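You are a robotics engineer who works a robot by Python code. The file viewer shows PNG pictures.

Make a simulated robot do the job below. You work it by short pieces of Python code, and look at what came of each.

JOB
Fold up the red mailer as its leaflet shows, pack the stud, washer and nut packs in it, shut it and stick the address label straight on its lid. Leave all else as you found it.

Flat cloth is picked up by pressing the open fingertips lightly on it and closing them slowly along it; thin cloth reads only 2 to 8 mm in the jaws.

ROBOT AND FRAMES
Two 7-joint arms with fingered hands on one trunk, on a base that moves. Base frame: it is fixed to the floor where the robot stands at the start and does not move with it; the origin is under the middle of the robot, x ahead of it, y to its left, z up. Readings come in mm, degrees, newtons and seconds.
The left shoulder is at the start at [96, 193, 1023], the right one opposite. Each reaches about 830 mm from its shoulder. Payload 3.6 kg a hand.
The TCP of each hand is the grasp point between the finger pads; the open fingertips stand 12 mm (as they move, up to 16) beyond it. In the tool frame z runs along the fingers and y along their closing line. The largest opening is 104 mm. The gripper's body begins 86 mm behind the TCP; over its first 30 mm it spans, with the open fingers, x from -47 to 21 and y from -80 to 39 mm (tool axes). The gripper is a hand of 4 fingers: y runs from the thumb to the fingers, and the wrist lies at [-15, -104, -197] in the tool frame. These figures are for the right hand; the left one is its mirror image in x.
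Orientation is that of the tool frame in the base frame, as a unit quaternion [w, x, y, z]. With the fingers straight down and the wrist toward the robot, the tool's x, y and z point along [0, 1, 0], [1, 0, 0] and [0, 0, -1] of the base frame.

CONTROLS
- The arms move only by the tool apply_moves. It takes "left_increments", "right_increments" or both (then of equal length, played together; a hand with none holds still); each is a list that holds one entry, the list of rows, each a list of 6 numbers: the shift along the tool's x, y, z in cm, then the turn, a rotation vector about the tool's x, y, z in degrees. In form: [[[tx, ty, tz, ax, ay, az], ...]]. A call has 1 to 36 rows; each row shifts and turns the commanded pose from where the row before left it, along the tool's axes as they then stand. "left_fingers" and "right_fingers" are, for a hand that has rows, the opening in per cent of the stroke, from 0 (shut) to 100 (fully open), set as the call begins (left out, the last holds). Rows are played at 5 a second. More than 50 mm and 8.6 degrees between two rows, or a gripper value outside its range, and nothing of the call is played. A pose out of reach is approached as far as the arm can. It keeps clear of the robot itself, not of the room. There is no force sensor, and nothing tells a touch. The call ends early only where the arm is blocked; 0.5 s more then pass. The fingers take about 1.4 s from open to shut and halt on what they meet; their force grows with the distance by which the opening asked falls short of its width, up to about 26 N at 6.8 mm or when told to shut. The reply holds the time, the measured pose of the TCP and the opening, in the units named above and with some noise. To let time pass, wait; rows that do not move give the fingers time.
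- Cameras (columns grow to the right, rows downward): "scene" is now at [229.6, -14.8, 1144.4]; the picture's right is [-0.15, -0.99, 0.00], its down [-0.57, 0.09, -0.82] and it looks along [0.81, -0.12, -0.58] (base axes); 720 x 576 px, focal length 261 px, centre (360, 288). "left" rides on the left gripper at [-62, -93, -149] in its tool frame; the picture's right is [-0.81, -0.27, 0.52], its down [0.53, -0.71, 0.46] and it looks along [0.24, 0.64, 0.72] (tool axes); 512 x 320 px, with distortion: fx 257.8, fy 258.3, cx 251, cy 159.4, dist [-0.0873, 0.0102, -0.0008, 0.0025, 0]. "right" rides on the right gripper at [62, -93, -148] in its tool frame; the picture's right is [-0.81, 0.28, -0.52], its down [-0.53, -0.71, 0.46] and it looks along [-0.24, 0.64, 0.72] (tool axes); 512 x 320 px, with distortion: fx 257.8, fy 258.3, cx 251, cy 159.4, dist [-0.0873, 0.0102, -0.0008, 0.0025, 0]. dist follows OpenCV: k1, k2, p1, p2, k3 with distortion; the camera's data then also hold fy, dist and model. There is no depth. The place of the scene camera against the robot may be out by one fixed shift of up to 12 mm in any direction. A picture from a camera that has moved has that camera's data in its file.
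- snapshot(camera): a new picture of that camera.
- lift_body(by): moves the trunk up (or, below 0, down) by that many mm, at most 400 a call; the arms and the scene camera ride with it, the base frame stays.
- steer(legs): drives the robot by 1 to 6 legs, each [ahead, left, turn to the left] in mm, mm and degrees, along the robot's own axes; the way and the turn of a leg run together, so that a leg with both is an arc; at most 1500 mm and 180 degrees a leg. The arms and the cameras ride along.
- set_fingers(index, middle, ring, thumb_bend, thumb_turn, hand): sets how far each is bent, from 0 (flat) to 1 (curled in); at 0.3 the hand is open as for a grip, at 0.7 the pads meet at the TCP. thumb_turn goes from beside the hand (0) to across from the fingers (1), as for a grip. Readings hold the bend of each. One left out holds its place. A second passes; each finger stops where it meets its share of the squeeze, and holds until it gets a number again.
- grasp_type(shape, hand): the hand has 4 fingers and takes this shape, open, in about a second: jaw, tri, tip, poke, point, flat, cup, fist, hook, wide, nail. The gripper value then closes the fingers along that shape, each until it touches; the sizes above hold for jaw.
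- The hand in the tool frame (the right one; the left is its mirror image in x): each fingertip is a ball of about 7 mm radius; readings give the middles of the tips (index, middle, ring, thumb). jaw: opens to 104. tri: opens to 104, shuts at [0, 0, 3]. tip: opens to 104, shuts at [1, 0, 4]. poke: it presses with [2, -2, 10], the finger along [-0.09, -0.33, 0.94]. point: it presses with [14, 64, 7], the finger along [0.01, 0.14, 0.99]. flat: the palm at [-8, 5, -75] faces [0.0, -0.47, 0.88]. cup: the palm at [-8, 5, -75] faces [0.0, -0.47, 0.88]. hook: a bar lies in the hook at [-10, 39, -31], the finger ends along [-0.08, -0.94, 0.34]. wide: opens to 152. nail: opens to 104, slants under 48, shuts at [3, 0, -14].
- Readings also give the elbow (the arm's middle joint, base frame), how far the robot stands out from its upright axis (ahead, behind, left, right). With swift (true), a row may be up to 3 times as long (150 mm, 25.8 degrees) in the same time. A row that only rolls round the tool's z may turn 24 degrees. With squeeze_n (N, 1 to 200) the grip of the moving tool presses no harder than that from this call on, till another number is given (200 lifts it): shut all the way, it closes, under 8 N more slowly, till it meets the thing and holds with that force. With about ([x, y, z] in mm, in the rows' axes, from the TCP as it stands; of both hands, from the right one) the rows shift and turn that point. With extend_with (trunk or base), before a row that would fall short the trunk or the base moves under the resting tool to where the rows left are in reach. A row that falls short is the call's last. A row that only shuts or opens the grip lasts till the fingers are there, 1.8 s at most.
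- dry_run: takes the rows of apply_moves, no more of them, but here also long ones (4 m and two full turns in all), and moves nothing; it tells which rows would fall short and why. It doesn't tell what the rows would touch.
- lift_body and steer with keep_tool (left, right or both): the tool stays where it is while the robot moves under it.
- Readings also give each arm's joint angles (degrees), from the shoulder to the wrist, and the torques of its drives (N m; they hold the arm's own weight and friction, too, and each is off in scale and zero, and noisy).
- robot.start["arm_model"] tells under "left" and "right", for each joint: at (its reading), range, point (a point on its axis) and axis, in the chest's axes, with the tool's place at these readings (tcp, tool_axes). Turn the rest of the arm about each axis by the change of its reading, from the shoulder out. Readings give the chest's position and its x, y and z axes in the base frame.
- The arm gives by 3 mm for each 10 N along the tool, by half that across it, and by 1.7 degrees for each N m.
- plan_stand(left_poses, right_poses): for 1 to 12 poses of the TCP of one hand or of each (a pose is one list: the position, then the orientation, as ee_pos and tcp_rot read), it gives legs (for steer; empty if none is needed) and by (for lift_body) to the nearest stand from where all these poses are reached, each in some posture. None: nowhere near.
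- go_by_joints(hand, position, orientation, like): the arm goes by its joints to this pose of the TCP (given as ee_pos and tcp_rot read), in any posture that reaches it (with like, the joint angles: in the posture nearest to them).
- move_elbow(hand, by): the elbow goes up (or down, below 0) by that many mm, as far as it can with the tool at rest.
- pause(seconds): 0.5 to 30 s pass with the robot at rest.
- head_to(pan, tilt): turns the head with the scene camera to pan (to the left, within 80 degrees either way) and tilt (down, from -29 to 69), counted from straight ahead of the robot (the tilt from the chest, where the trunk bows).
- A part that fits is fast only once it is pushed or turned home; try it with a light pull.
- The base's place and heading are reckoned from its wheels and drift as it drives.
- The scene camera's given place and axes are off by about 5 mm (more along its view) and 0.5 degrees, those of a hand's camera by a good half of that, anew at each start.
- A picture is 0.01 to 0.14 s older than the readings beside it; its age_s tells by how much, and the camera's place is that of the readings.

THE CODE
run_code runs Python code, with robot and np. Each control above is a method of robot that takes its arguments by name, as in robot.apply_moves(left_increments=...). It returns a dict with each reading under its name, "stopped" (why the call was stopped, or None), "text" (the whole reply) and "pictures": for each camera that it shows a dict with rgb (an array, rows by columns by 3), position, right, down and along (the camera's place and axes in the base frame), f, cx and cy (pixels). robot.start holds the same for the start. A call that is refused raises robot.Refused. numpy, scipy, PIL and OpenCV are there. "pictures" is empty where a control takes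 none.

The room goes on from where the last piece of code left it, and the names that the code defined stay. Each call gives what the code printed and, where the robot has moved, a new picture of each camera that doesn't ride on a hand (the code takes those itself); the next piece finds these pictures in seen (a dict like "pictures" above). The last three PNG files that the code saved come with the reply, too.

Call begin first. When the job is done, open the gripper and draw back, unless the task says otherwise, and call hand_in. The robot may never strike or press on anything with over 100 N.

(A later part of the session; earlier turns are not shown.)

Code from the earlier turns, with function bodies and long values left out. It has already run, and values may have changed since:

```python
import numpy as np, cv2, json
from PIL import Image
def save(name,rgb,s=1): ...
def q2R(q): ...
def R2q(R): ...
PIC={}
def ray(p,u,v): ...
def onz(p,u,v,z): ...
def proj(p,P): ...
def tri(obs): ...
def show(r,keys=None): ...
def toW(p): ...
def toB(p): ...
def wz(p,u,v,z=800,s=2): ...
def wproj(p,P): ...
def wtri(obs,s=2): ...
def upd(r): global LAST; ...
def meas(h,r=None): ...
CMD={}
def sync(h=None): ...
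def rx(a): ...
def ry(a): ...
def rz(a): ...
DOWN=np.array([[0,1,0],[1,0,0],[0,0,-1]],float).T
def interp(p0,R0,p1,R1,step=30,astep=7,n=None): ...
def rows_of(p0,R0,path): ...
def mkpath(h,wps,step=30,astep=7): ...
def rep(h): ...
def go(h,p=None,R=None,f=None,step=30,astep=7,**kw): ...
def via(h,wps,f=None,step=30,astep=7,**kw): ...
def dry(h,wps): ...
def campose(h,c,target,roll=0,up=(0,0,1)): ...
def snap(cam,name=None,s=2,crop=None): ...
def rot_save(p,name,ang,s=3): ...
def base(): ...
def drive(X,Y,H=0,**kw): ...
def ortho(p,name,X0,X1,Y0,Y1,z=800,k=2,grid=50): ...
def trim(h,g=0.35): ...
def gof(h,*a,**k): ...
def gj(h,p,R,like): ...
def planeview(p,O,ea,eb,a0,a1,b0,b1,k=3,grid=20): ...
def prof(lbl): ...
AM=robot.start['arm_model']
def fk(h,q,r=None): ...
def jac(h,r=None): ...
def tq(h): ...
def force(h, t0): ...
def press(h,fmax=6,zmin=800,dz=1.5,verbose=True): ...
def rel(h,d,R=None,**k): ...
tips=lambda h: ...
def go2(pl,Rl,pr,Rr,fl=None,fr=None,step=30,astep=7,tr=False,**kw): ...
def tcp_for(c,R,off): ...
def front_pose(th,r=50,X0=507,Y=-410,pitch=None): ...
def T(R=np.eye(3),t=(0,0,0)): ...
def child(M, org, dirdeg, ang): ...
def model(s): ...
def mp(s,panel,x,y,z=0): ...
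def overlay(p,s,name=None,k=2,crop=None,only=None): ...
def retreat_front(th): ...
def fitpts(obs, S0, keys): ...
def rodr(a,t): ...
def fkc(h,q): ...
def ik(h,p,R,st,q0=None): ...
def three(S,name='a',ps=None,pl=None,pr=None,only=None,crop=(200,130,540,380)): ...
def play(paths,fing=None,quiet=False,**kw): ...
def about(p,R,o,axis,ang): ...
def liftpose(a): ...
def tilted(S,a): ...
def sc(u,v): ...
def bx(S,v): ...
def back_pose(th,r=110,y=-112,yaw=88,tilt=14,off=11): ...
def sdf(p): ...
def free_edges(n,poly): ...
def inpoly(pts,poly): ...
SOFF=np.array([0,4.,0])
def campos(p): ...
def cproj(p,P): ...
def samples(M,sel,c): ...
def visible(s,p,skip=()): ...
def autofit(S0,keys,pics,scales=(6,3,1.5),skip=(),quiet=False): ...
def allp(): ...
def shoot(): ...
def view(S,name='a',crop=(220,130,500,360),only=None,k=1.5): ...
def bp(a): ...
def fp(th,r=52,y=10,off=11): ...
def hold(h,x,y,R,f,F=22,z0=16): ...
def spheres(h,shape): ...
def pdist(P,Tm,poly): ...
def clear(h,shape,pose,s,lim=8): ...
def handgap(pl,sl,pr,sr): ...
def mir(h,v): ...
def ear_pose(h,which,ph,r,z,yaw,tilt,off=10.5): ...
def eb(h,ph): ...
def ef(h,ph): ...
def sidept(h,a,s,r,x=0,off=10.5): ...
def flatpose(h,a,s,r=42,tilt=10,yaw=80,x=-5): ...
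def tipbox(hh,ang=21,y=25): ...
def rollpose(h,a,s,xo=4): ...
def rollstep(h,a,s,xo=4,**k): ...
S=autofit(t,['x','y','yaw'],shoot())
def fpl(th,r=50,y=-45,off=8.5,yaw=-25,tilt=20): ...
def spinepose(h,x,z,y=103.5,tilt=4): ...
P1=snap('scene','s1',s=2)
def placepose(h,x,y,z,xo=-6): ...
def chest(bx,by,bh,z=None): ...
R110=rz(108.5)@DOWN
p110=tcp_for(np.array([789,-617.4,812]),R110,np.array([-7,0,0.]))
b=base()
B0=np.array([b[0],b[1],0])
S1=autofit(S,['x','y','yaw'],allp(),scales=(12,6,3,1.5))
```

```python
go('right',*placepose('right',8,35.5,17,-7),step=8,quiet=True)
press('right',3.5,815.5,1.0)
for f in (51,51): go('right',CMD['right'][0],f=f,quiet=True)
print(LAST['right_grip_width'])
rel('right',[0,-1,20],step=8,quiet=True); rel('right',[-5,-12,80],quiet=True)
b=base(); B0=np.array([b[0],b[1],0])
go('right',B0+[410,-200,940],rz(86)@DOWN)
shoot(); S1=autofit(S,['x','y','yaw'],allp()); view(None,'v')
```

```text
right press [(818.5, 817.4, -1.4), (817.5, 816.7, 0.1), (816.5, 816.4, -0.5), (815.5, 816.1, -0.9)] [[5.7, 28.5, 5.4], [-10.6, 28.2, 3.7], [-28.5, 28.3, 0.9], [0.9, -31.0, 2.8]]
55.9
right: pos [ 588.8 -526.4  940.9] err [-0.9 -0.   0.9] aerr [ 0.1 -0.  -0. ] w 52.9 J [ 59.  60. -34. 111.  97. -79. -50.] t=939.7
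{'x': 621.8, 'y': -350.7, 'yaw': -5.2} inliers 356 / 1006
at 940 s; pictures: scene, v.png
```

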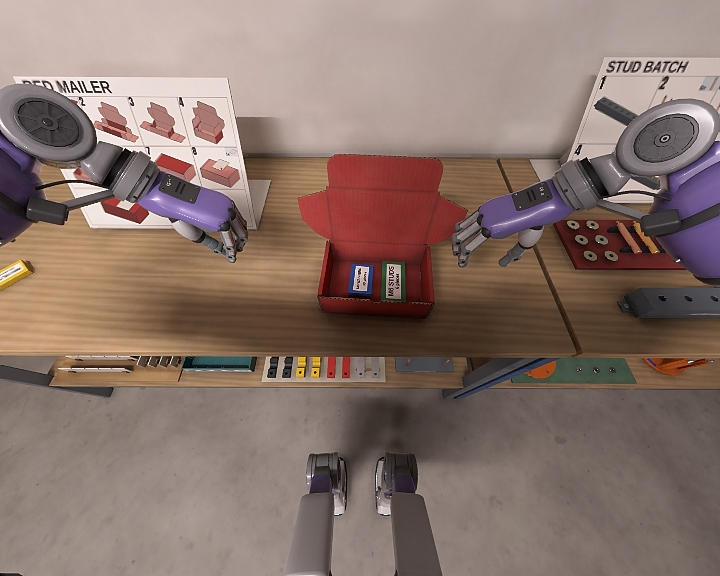

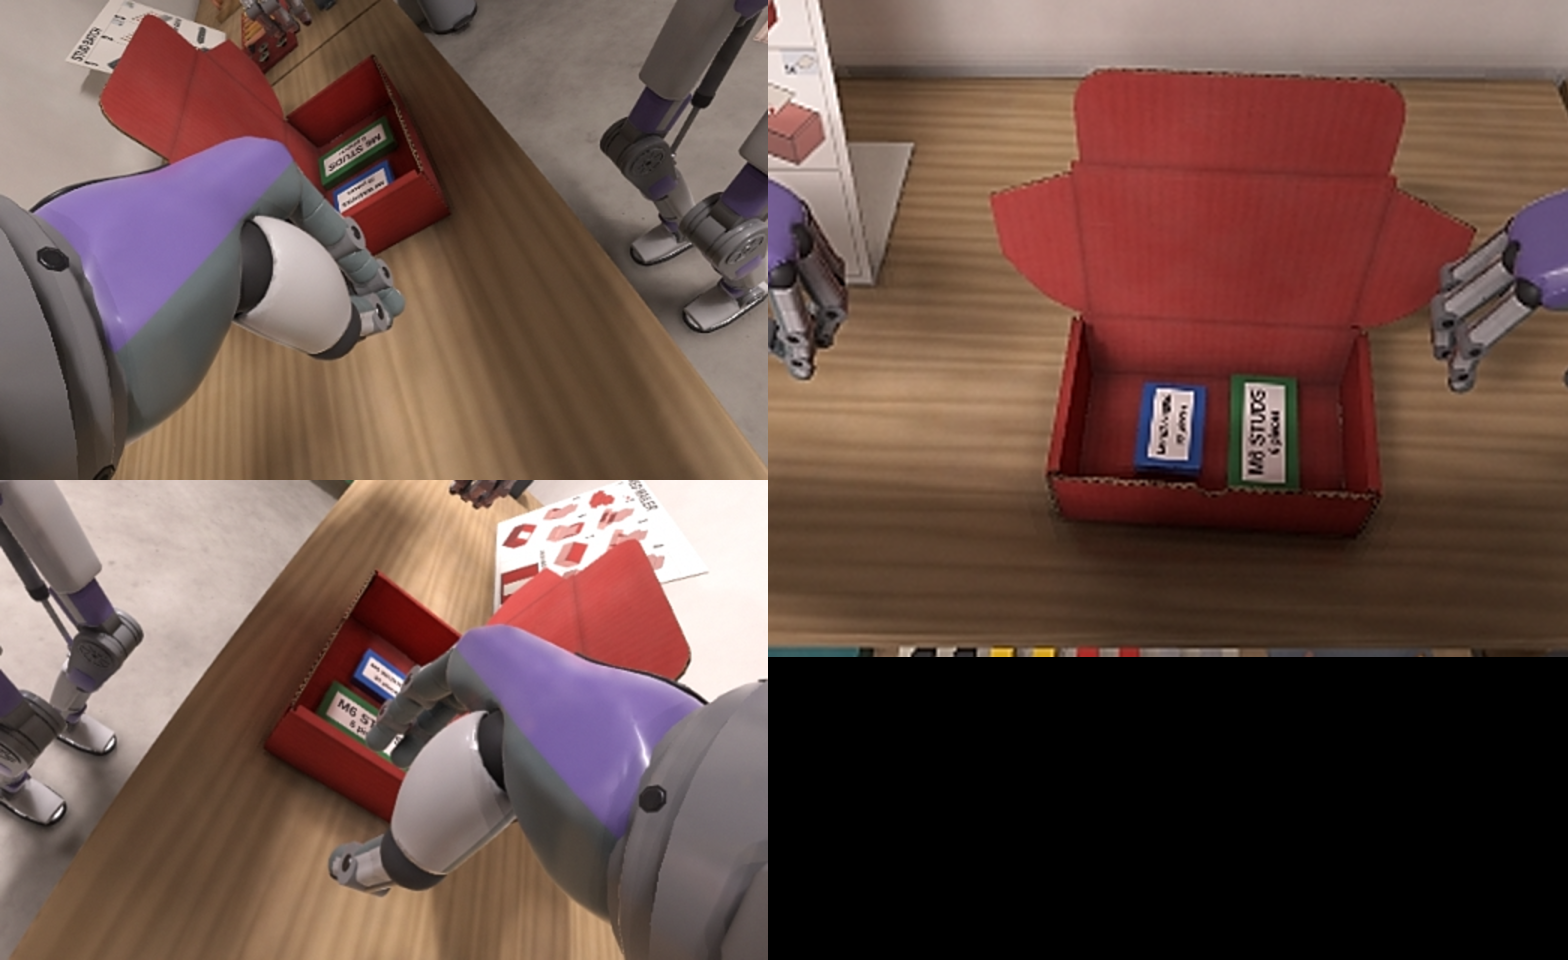

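```python
S.update(x=621.5,y=-351,yaw=-4.8)
print('green rack foot',wz(P1,220,768,0),'shelf corner z200',wz(P1,140,765,200), 'bench left end',wz(P1,153,660,800))
drive(140,450,0)
PS=snap('scene','s',s=2)
PL=snap('left','l',s=2)
```

```text
green rack foot [ 523.7 1482.3    0. ] shelf corner z200 [ 494.9 1465.   200. ] bench left end [484.7 871.2 800. ]
base [131.7 458.5  -0.3] None [487.0, 260.0, 545.0, 532.0]
at 947 s; pictures: scene, s.png, l.png
```

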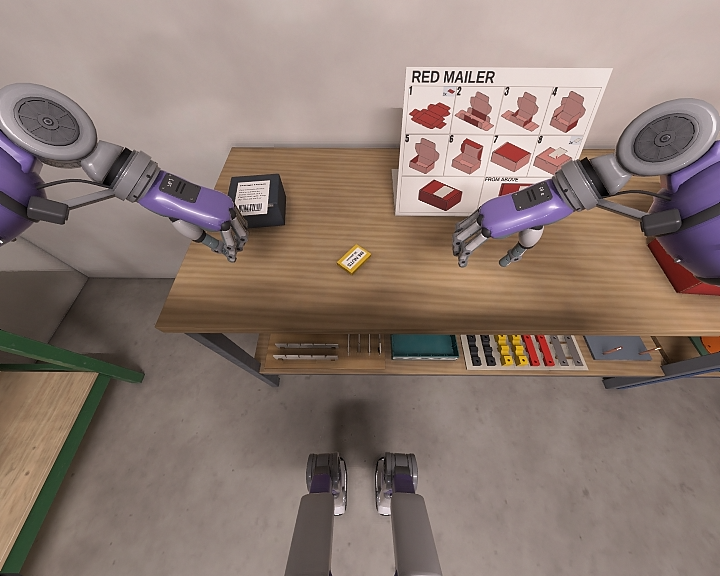

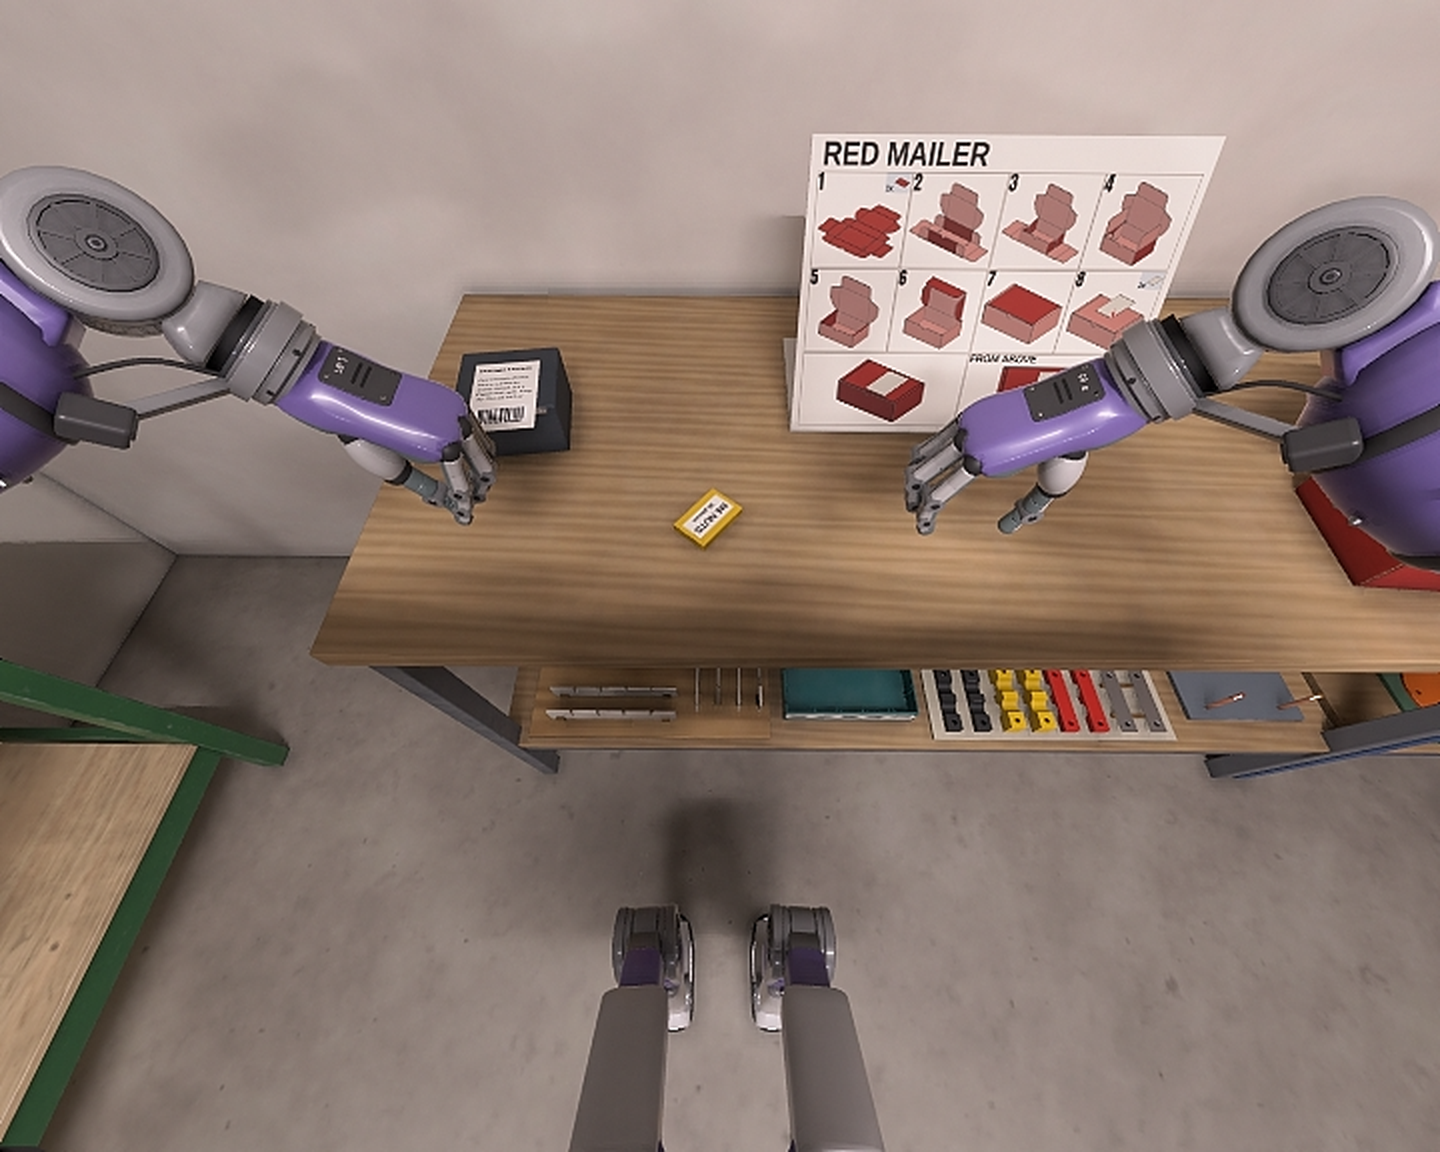

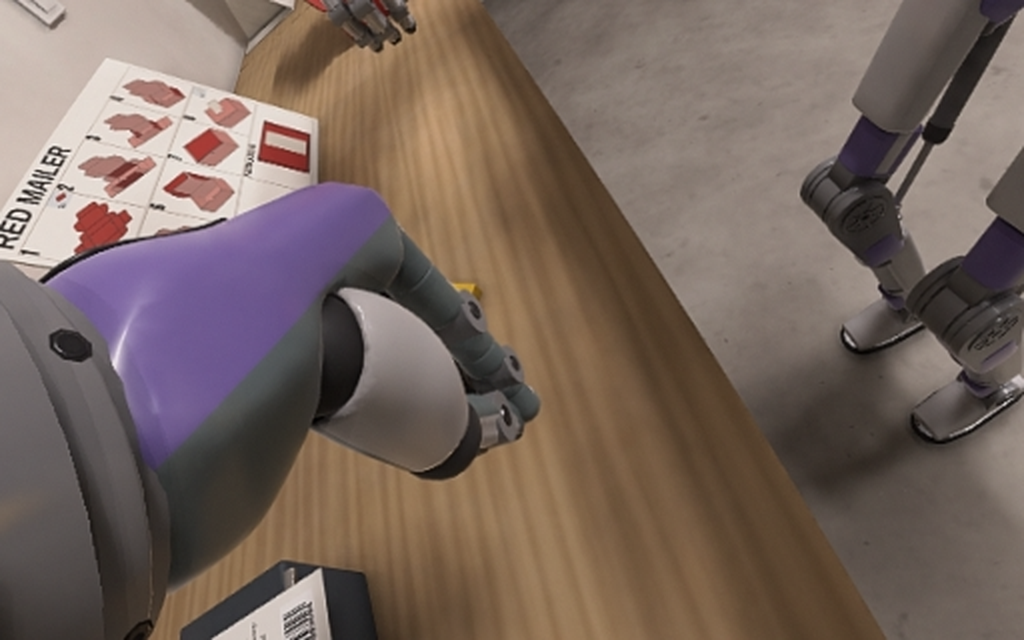

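```python
PSn=PS
Rn=rz(49.5)@DOWN; cn=np.array([646,472,812.]); pn=tcp_for(cn,Rn,np.array([-7,0,0.]))
wps=[(np.array([590,360,910.]),rz(68)@DOWN),(pn+[0,0,50],Rn)]
print(dry('right',wps))
via('right',wps,f=62); trim('right')
PR=snap('right','r',s=2)
a=ortho(PR,None,570,730,380,580,z=812,k=4,grid=20); b=ortho(PSn,None,570,730,380,580,z=812,k=4,grid=20)
Image.fromarray(np.hstack([a,b])).save('o1.png')
```

```text
every row is in reach
right fingertips at the last pose, as now bent (base frame): [[329.0, 763.0, 857.0], [346.0, 758.0, 857.0], [362.0, 755.0, 861.0], [321.0, 694.0, 858.0]]
right: pos [642.5 475.4 861.7] err [ 1.8 -1.2 -0.3] aerr [-0.2  0.1 -0.1] w 63.9 J [ 66.  21. -52.  97.  43. -70.   4.] t=949.2
at 949 s; pictures: scene, r.png, o1.png
```

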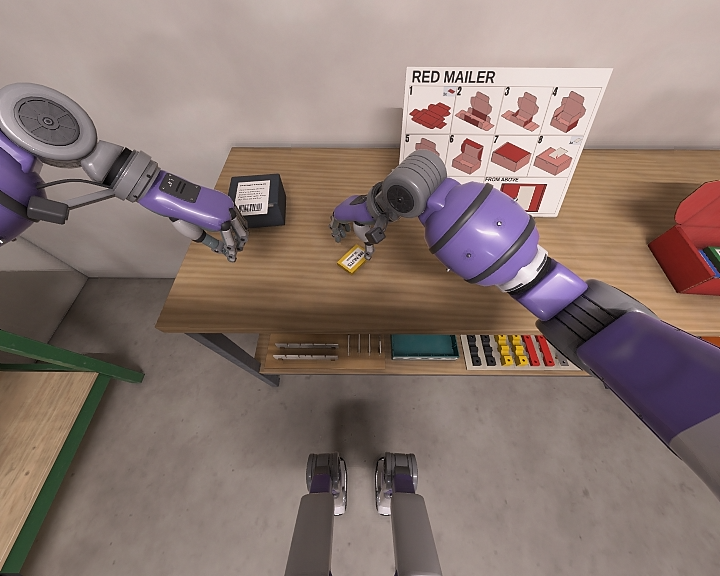

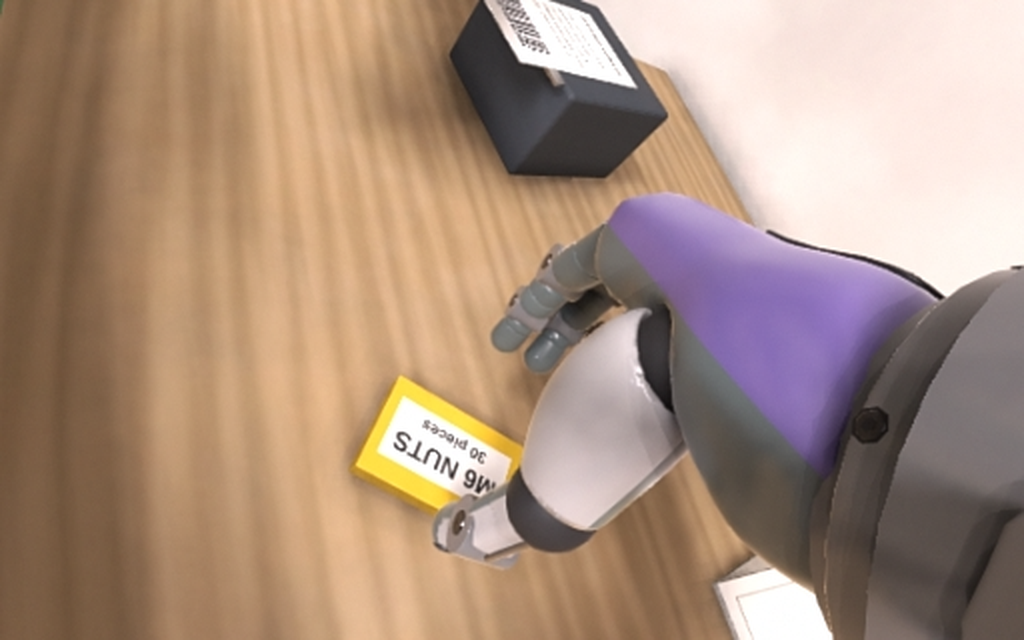

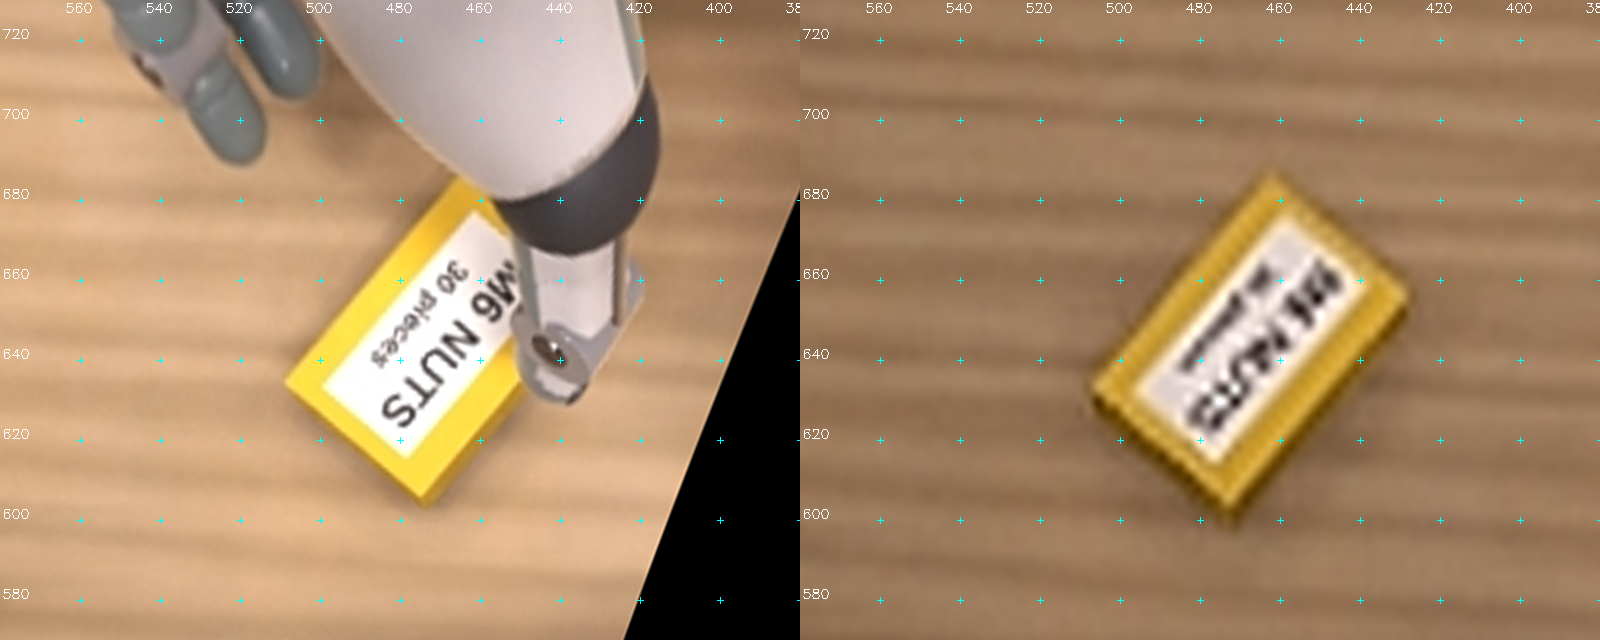

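```python
PRn=PR
pn=tcp_for(np.array([646.3,469.7,812.]),Rn,np.array([-7,0,0.]))
gof('right',pn+[0,0,14],Rn,quiet=True); gof('right',pn+[0,0,0.3],Rn,step=8)
go('right',CMD['right'][0],f=0,squeeze_n=12,quiet=True); go('right',CMD['right'][0],f=0)
print(LAST['right_fingertips'])
rel('right',[0,0,25],step=8,quiet=True); PR=snap('right','r',s=2)
assert LAST['right_grip_width']>38
b=base(); B0=np.array([b[0],b[1],0])
via('right',[(np.array([620,420,900.]),rz(58)@DOWN),(B0+[425,-190,935],rz(86)@DOWN)])
drive(145,-335,0)
print(LAST['right_grip_width'])
shoot(); S1=autofit(S,['x','y','yaw'],allp(),scales=(12,6,3,1.5)); view(S1,'v')
```

```text
right: pos [641.1 474.6 814.4] err [0.2 0.4 2.1] aerr [-0.2 -0.   0.2] w 63.9 J [ 62.  20. -53.  92.  41. -63.   1.] t=950.9
right: pos [641.4 474.8 814.3] err [0.3 0.5 1.3] aerr [-0.1 -0.   0.1] w 39.6 J [ 62.  20. -53.  92.  41. -63.   1.] t=952.8
[[6.3, 25.6, 3.8], [-10.9, 25.8, 3.9], [-27.8, 25.5, 0.0], [0.3, -29.6, 3.1]]
right: pos [555.6 268.8 933.8] err [-1.1  0.2 -1.2] aerr [ 0.   0.1 -0.2] w 39.0 J [ 62.  56. -36. 109.  94. -79. -48.] t=956.5
base [ 132.2 -332.4   -1.1] None [489.0, 260.0, 544.0, 519.0]
38.5
{'x': 612.2, 'y': -357.1, 'yaw': -4.5} inliers 371 / 993
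at 964 s; pictures: scene, r.png, v.png
```

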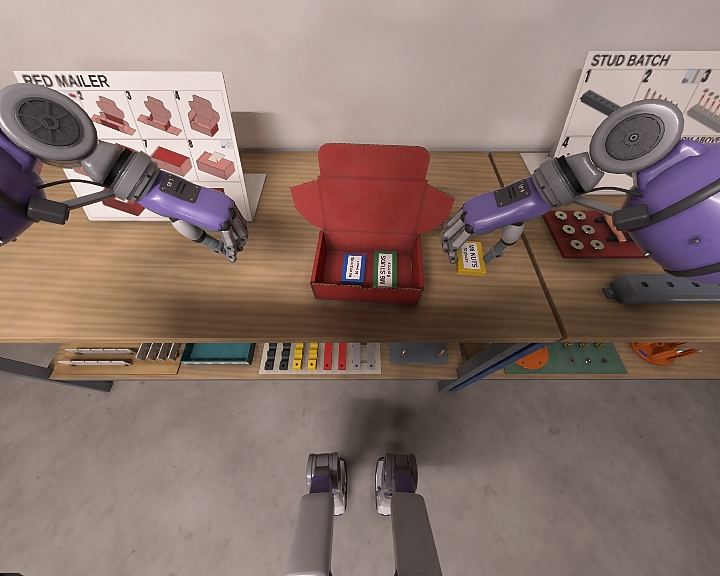

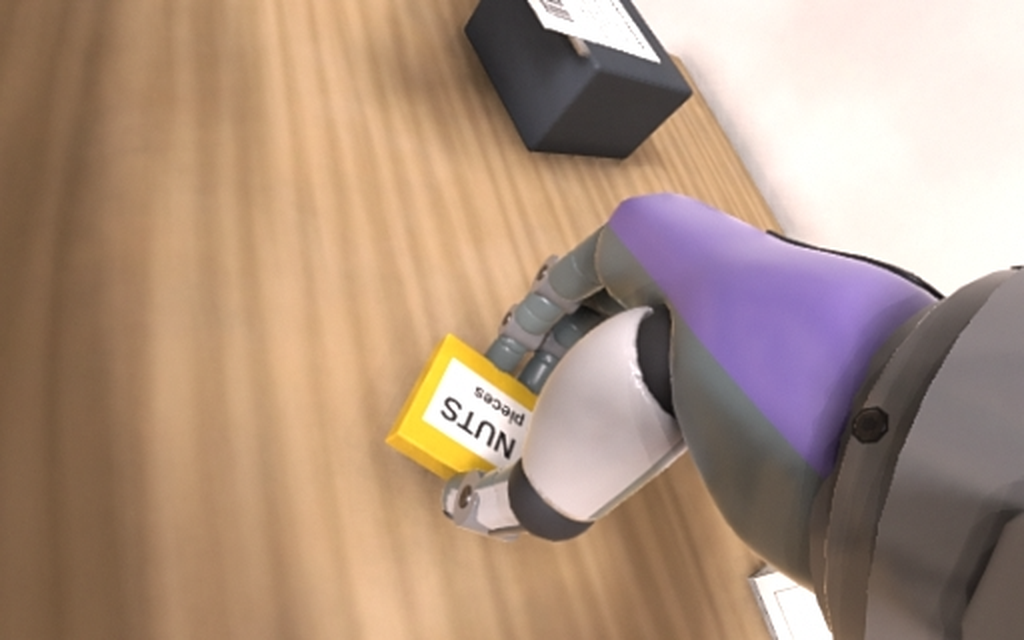

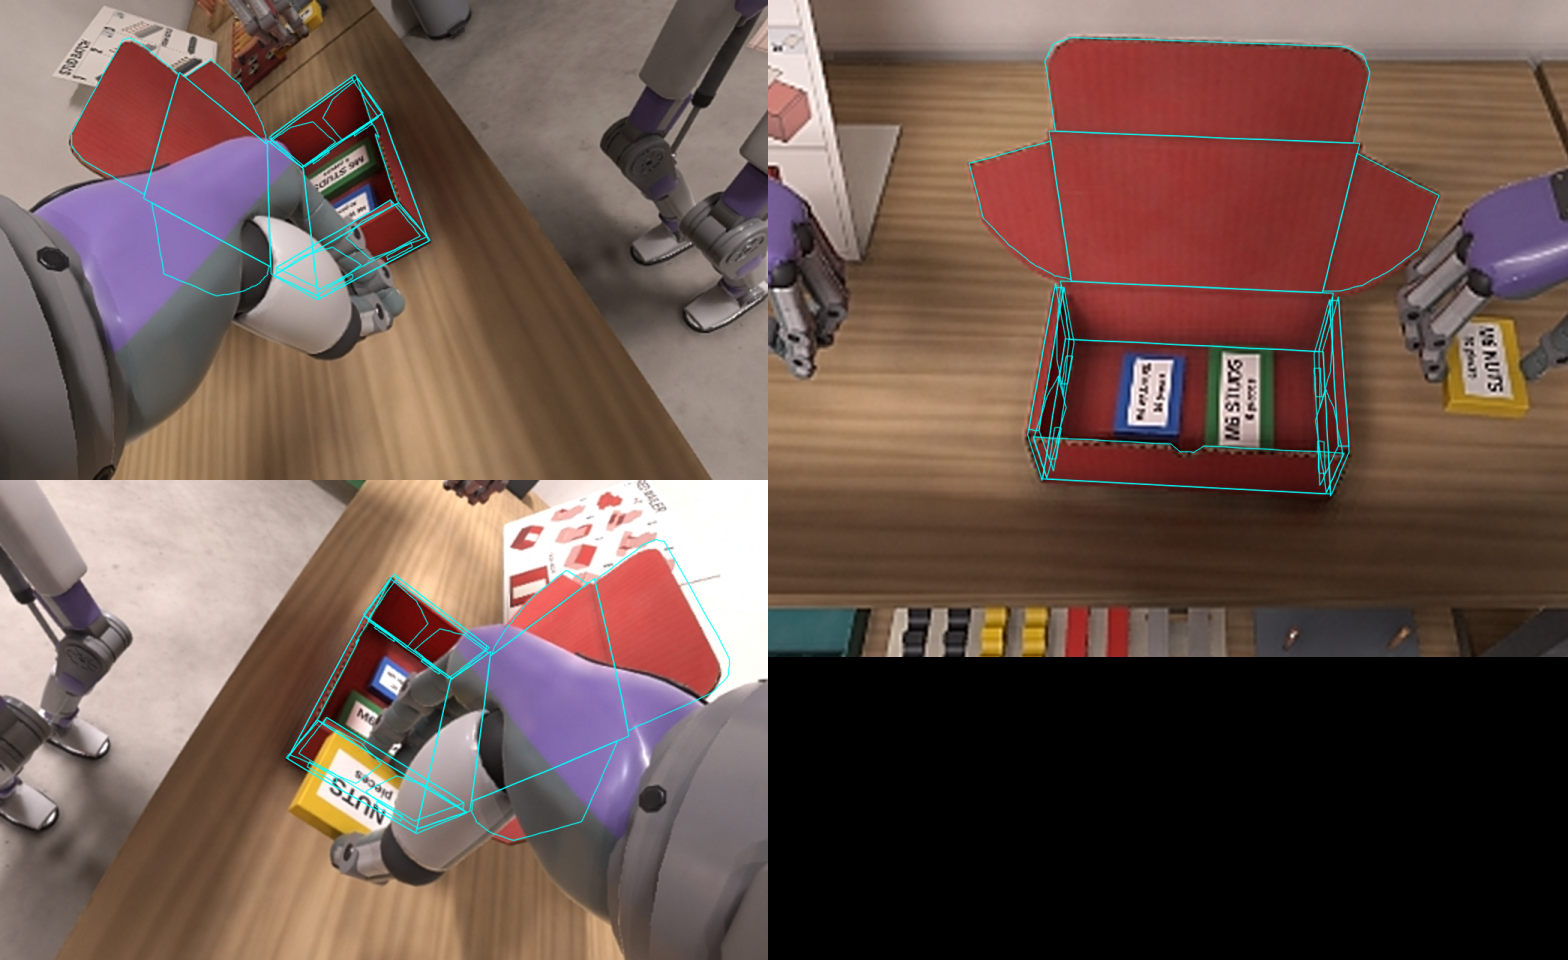

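```python
S.update(x=612,y=-357,yaw=-4.5)
ps=dict(PIC['ps']); ps['position']=ps['position']+toB(SOFF)
def inbox(P): return rz(-S['yaw'])@(np.array(P)-bx(S,[0,0,0]))
k=280/800
for u,v in [(1209,349),(1273,351),(1206,445),(1273,448)]:
    print(inbox(wz(ps,220+(u-768)*k,130+v*k,816,s=1)))
via('right',[(placepose('right',-8,-36,125,-7)),placepose('right',8,-36,95,-7)]); trim('right')
print(clear('right',50,placepose('right',8,-36,26,-7),S,10))
go('right',*placepose('right',8,-36,42,-7),step=12); trim('right')
shoot(); view(None,'v')
```

```text
[ 52.9 -13.2  13.5]
[ 54.  -65.   13.5]
[-37.7 -14.   13.5]
[-37.3 -64.2  13.5]
right: pos [ 609.6 -393.5  895.5] err [-0.6 -0.5 -2. ] aerr [-0.1  0.   0.3] w 38.4 J [ 70.  32. -48.  97.  78. -78. -40.] t=965.5
{'FR': 't2:9', 'R2': 't2:7'}
right: pos [ 608.1 -392.   843.9] err [-2.   1.  -0.6] aerr [-0.1  0.   0.3] w 38.4 J [ 66.  31. -50.  93.  75. -73. -45.] t=967.0
at 967 s; pictures: scene, v.png
```

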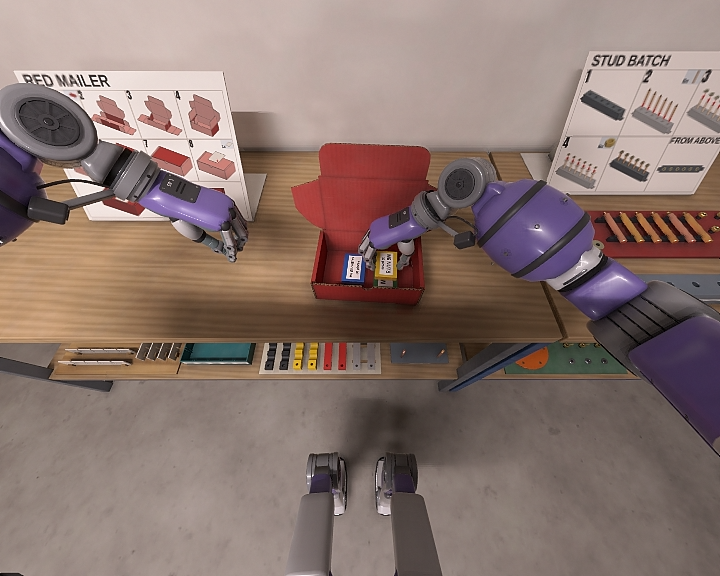

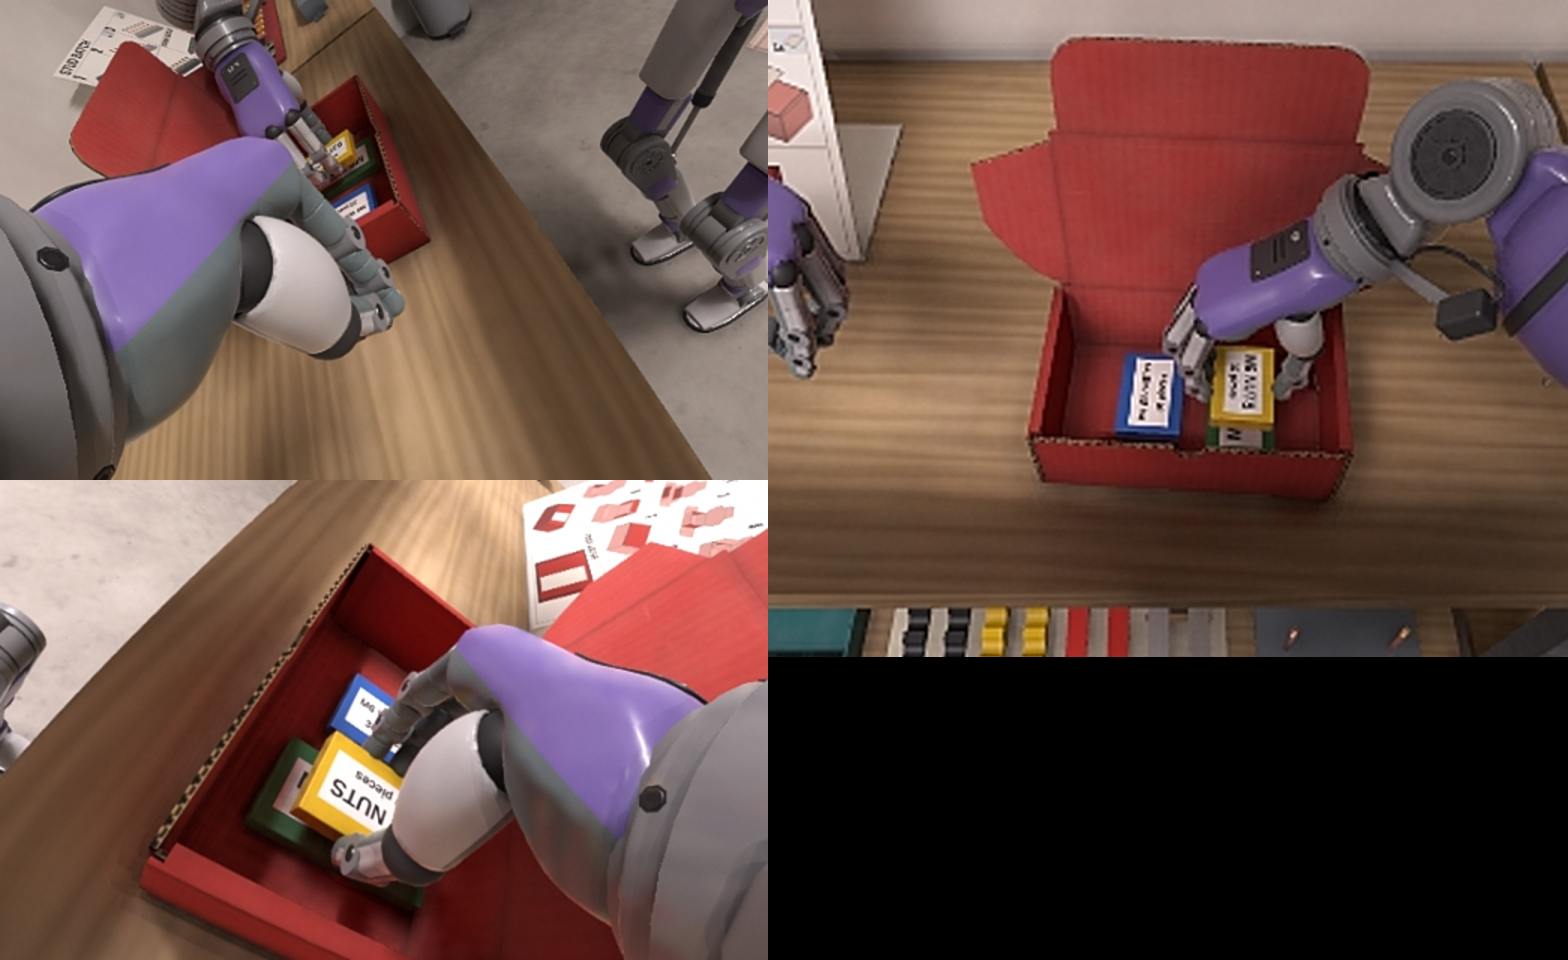

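```python
go('right',*placepose('right',8,-36,34,-7),step=8,quiet=True)
press('right',3.5,824,1.0)
rel('right',[0,0,0.8],quiet=True)
for f in (50,50): go('right',CMD['right'][0],f=f,quiet=True)
print(LAST['right_grip_width'])
rel('right',[0,0,20],step=8,quiet=True); rel('right',[-5,0,70],quiet=True)
b=base(); B0=np.array([b[0],b[1],0])
go('right',B0+[420,-220,940],rz(86)@DOWN)
shoot(); S1=autofit(S,['x','y','yaw'],allp()); view(None,'v')
```

```text
right press [(835.5, 836.1, -1.6), (834.5, 836.0, -2.0), (833.5, 834.9, 0.2), (832.5, 832.9, -2.3), (831.5, 831.6, 0.6), (830.5, 831.1, -2.0), (829.5, 831.3, -2.5), (828.5, 828.4, -4.7)] [[6.3, 25.6, 3.8], [-10.9, 25.8, 3.9], [-27.3, 25.1, 0.4], [0.6, -30.4, 3.7]]
51.9
right: pos [ 551.3 -551.   941.8] err [-1.   1.2  1.8] aerr [ 0.2 -0.1 -0.4] w 51.8 J [ 60.  59. -33. 109.  97. -80. -51.] t=977.6
{'x': 612.3, 'y': -357.2, 'yaw': -4.4} inliers 397 / 993
at 978 s; pictures: scene, v.png
```

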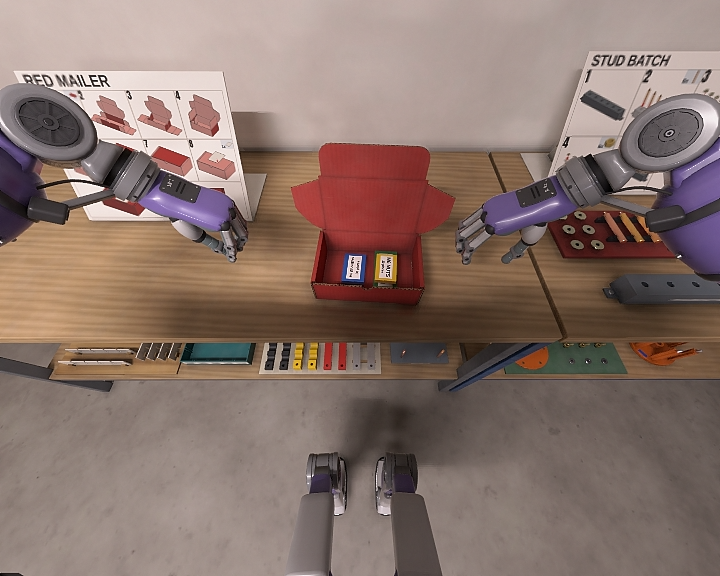

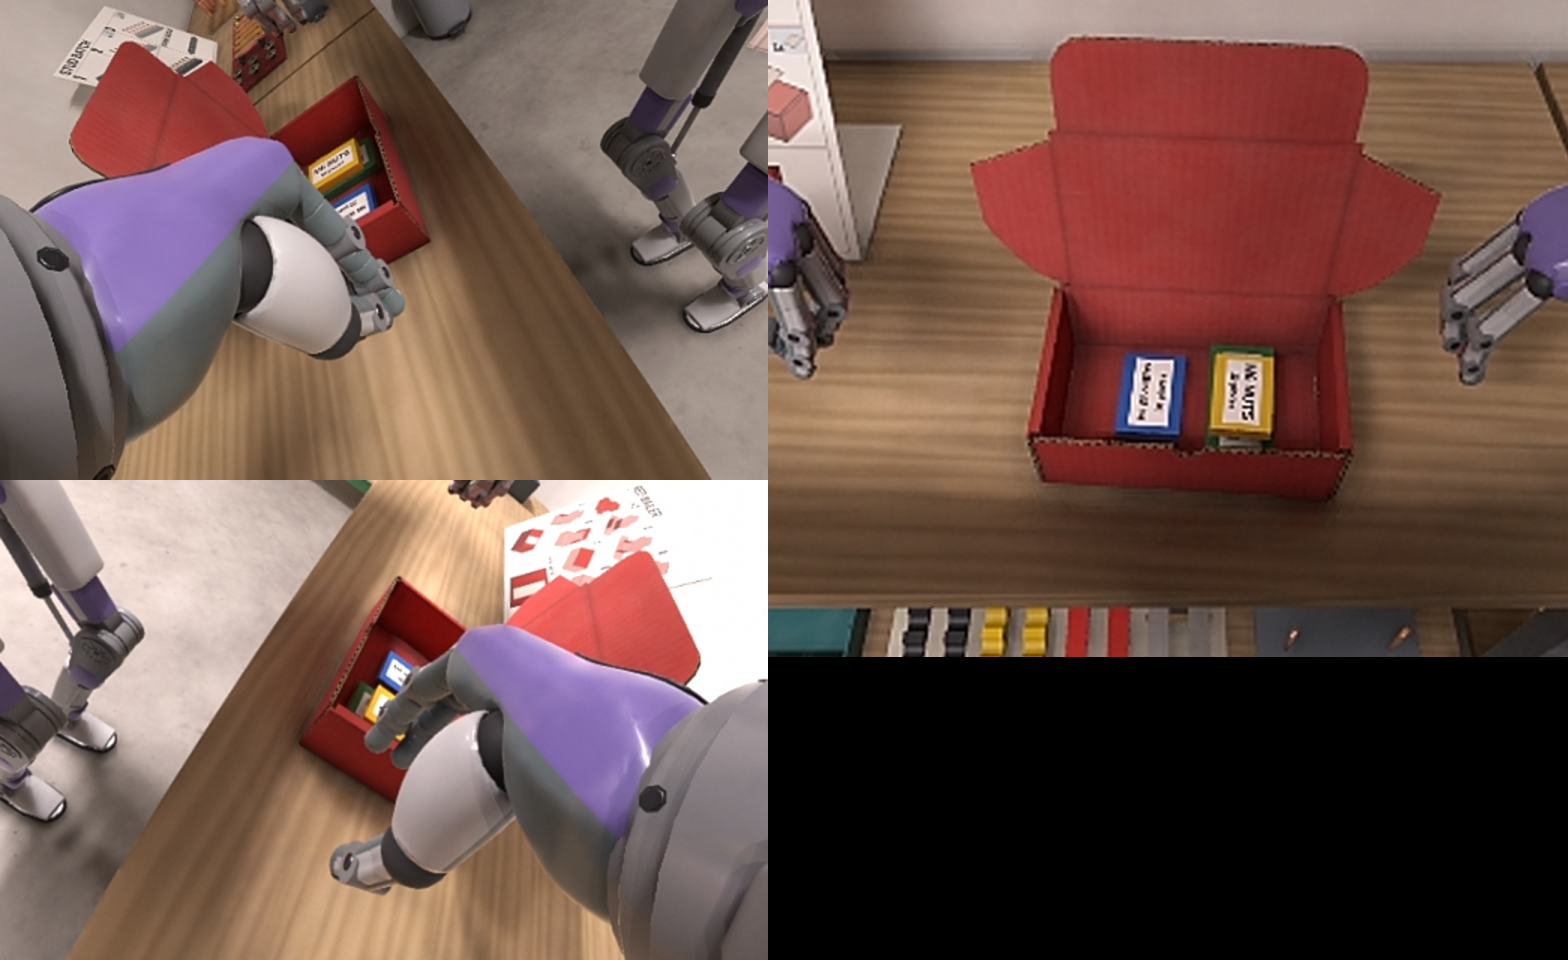

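```python
S.update(x=612,y=-357,yaw=-4.5,F=88,B=87,lid=1,DR=13,DL=0)
print(np.array(AM['right']['range']))
def lidpt(sy,u,v,hh,s=None):
    s=s or S
    return mp(s,'lid',hh,sy*(96-u),v)
print(inbox(lidpt(-1,0,10,60)))
def dustP(th,r,off=9):
    t=np.radians(th); return r*-np.cos(t)-off*np.sin(t), r*np.sin(t)-off*np.cos(t)
def Rside(h,pitch=90,yaw=0):
    sy=-1 if h=='right' else 1
    return rz(S['yaw']-sy*yaw)@rx(-sy*pitch)@DOWN
def dustA(h,th,r=42,f=90,hh=68,pitch=85):
    sy=-1 if h=='right' else 1; u,v=dustP(th,r); R=Rside(h,pitch)
    c=lidpt(sy,u,v,hh)
    return tcp_for(c,R,mir(h,[0,7+0.52*f,4])),R
def dustB(h,th,r=44,hh=68,pitch=85):
    sy=-1 if h=='right' else 1; u,v=dustP(th,r); R=Rside(h,pitch)
    f=(v+9-15)/1.04
    c=lidpt(sy,u,v,hh)
    return (tcp_for(c,R,mir(h,[0,-8-0.52*f,3])),R),f
def holdpose(h,x=3,f=60,z=12.5,y=38):
    sy=-1 if h=='right' else 1
    return bx(S,[x,sy*y,z]),rz(S['yaw']-sy*90)@DOWN
hl=holdpose('left'); print(clear('left',60,hl,S,15),ik('left',*hl,base()))
for th in (-10,13,45,70,88):
    po=dustA('right',th); print('A',th,po[0],clear('right',90,po,dict(S,DR=max(th,13)),8),handgap(hl,60,po,90),ik('right',*po,base()))
for th in (50,60,90,120,140):
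    po,f=dustB('right',th); print('B',th,po[0],round(f),clear('right',f,po,dict(S,DR=max(th,58)),8),handgap(hl,60,po,f),ik('right',*po,base()))
```

```text
[[ -66.  170.]
 [ -23.  147.]
 [-147.  147.]
 [   2.  144.]
 [-164.  164.]
 [-115.  115.]
 [-172.  172.]]
[ 62.1 -96.  126.2]
{'floor': 'm3:1', 'FL': 't2:4', 'BL': 't2:4', 'DL': 'wrist:13', 'L': 't2:10', 'L1': 't1:6', 'L2': 't2:-0', 'table': 'm3:4'} (array([ 74.,  28., -63.,  81.,  84., -66., -55.]), 0.0)
A -10 [ 635.6 -499.1  936.2] {} ('m1', 't3', 133) (array([ 38.,  54., -36.,  93., 162., -28., -26.]), 0.0)
A 13 [ 618.6 -500.9  936.7] {'DR': 'i3:-3'} ('r1', 'r3', 132) (array([ 33.,  56., -32.,  96., 162., -27., -27.]), 0.0)
A 45 [ 596.5 -492.3  937.5] {'DR': 'i3:-2'} ('r1', 'r3', 121) (array([ 27.,  56., -29., 102., 162., -25., -28.]), 0.0)
A 70 [ 584.6 -478.   938. ] {'DR': 'i3:-2'} ('m1', 'r3', 108) (array([ 25.,  56., -29., 105., 162., -22., -29.]), 0.0)
A 88 [ 580.3 -465.3  938.2] {'DR': 'i3:-1'} ('m1', 'r3', 97) (array([ 25.,  56., -30., 107., 162., -20., -30.]), 0.0)
B 50 [ 664.7 -495.7  937.6] 21 {'DR': 't3:5'} ('r1', 'r3', 126) (array([ 45.,  52., -41.,  87., 162., -29., -25.]), 0.0)
B 60 [ 662.3 -490.1  937.8] 27 {'DR': 't3:-1'} ('m1', 't3', 122) (array([ 45.,  52., -41.,  88., 162., -28., -25.]), 0.0)
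B 90 [ 658.7 -469.   938.2] 37 {'lid': 'i3:1', 'DR': 't3:-1'} ('palm', 't3', 102) (array([ 45.,  51., -43.,  91., 162., -24., -26.]), 0.0)
B 120 [ 661.2 -445.9  938.1] 35 {'lid': 'i3:-3', 'DR': 't3:-2'} ('palm', 't3', 82) (array([ 47.,  49., -45.,  93., 162., -20., -26.]), 0.0)
B 140 [ 666.  -432.5  937.9] 28 {'lid': 'i3:-3', 'DR': 't3:-2'} ('palm', 't3', 72) (array([ 49.,  48., -47.,  92., 162., -19., -26.]), 0.0)
at 978 s; pictures: none, as the robot has not moved
```

```python
PITCH=68
def dustA(h,th,r=43,f=90,hh=70):
    sy=-1 if h=='right' else 1; u,v=dustP(th,r,10); R=Rside(h,PITCH)
    return tcp_for(lidpt(sy,u,v,hh),R,mir(h,[3,7+0.52*f,4])),R
def dustB(h,th,r=44,hh=72):
    sy=-1 if h=='right' else 1; u,v=dustP(th,r,9.5); R=Rside(h,PITCH)
    f=(v+11-15)/1.04
    return (tcp_for(lidpt(sy,u,v,hh),R,mir(h,[0,-8-0.52*f,3])),R),f
A0=dustA('right',-14)
pre=(A0[0]+[0,-70,20],A0[1])
wps=[(np.array([590,-570,950.]),rz(S['yaw'])@rx(35)@rz(50)@DOWN),pre,A0]+[dustA('right',t) for t in (20,50,85)]+[dustB('right',t)[0] for t in (50,90,140)]
print(dry('right',wps))
for th in (-14,13,45,70,88):
    po=dustA('right',th); print('A',th,po[0],clear('right',90,po,dict(S,DR=max(th,13)),8),ik('right',*po,base()))
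for q in mkpath('right',wps[:3],30,7): print(clear('right',90,q,S,12),end=' ')
hl=holdpose('left',y=36,f=58)
via('left',[(hl[0]+[-15,20,115],hl[1]),(hl[0]+[0,0,80],hl[1])],f=58); gof('left',hl[0]+[0,0,25],hl[1])
shoot(); view(S,'v')
```

```text
every row is in reach
right fingertips at the last pose, as now bent (base frame): [[821.0, -34.0, 947.0], [823.0, -40.0, 931.0], [827.0, -48.0, 918.0], [761.0, -64.0, 942.0]]
A -14 [ 639.6 -499.7  936.4] {} (array([ 54.,  65., -55., 102., 145., -14.,  -9.]), 0.0)
A 13 [ 619.2 -503.   937.1] {'DR': 'i3:-2'} (array([ 55.,  70., -59., 106., 162., -12., -25.]), 0.0)
A 45 [ 596.4 -494.5  937.9] {'DR': 'i3:-1'} (array([ 48.,  71., -54., 111., 162.,  -9., -26.]), 0.0)
A 70 [ 583.9 -480.1  938.4] {'DR': 'i3:-1'} (array([ 45.,  71., -52., 115., 156.,  -6., -21.]), 0.0)
A 88 [ 579.3 -467.1  938.6] {'DR': 'i3:-1'} (array([ 48.,  71., -56., 117., 161.,  -3., -27.]), 0.1)
{} {} {} {} {} {} {} {} {} {} {} {} {} {} {} {} {} {} {} {} left: pos [ 617.  -319.8  893.8] err [-0.8  1.6 -1.2] aerr [ 0.3  0.  -0.2] w 59.1 J [ 83.  32. -66.  91.  89. -69. -45.] t=979.8
left: pos [ 618.3 -322.   841.1] err [ 0.5 -0.6  1.1] aerr [ 0.1 -0.  -0.1] w 59.1 J [ 79.  30. -68.  86.  88. -64. -51.] t=980.8
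at 981 s; pictures: scene, v.png
```

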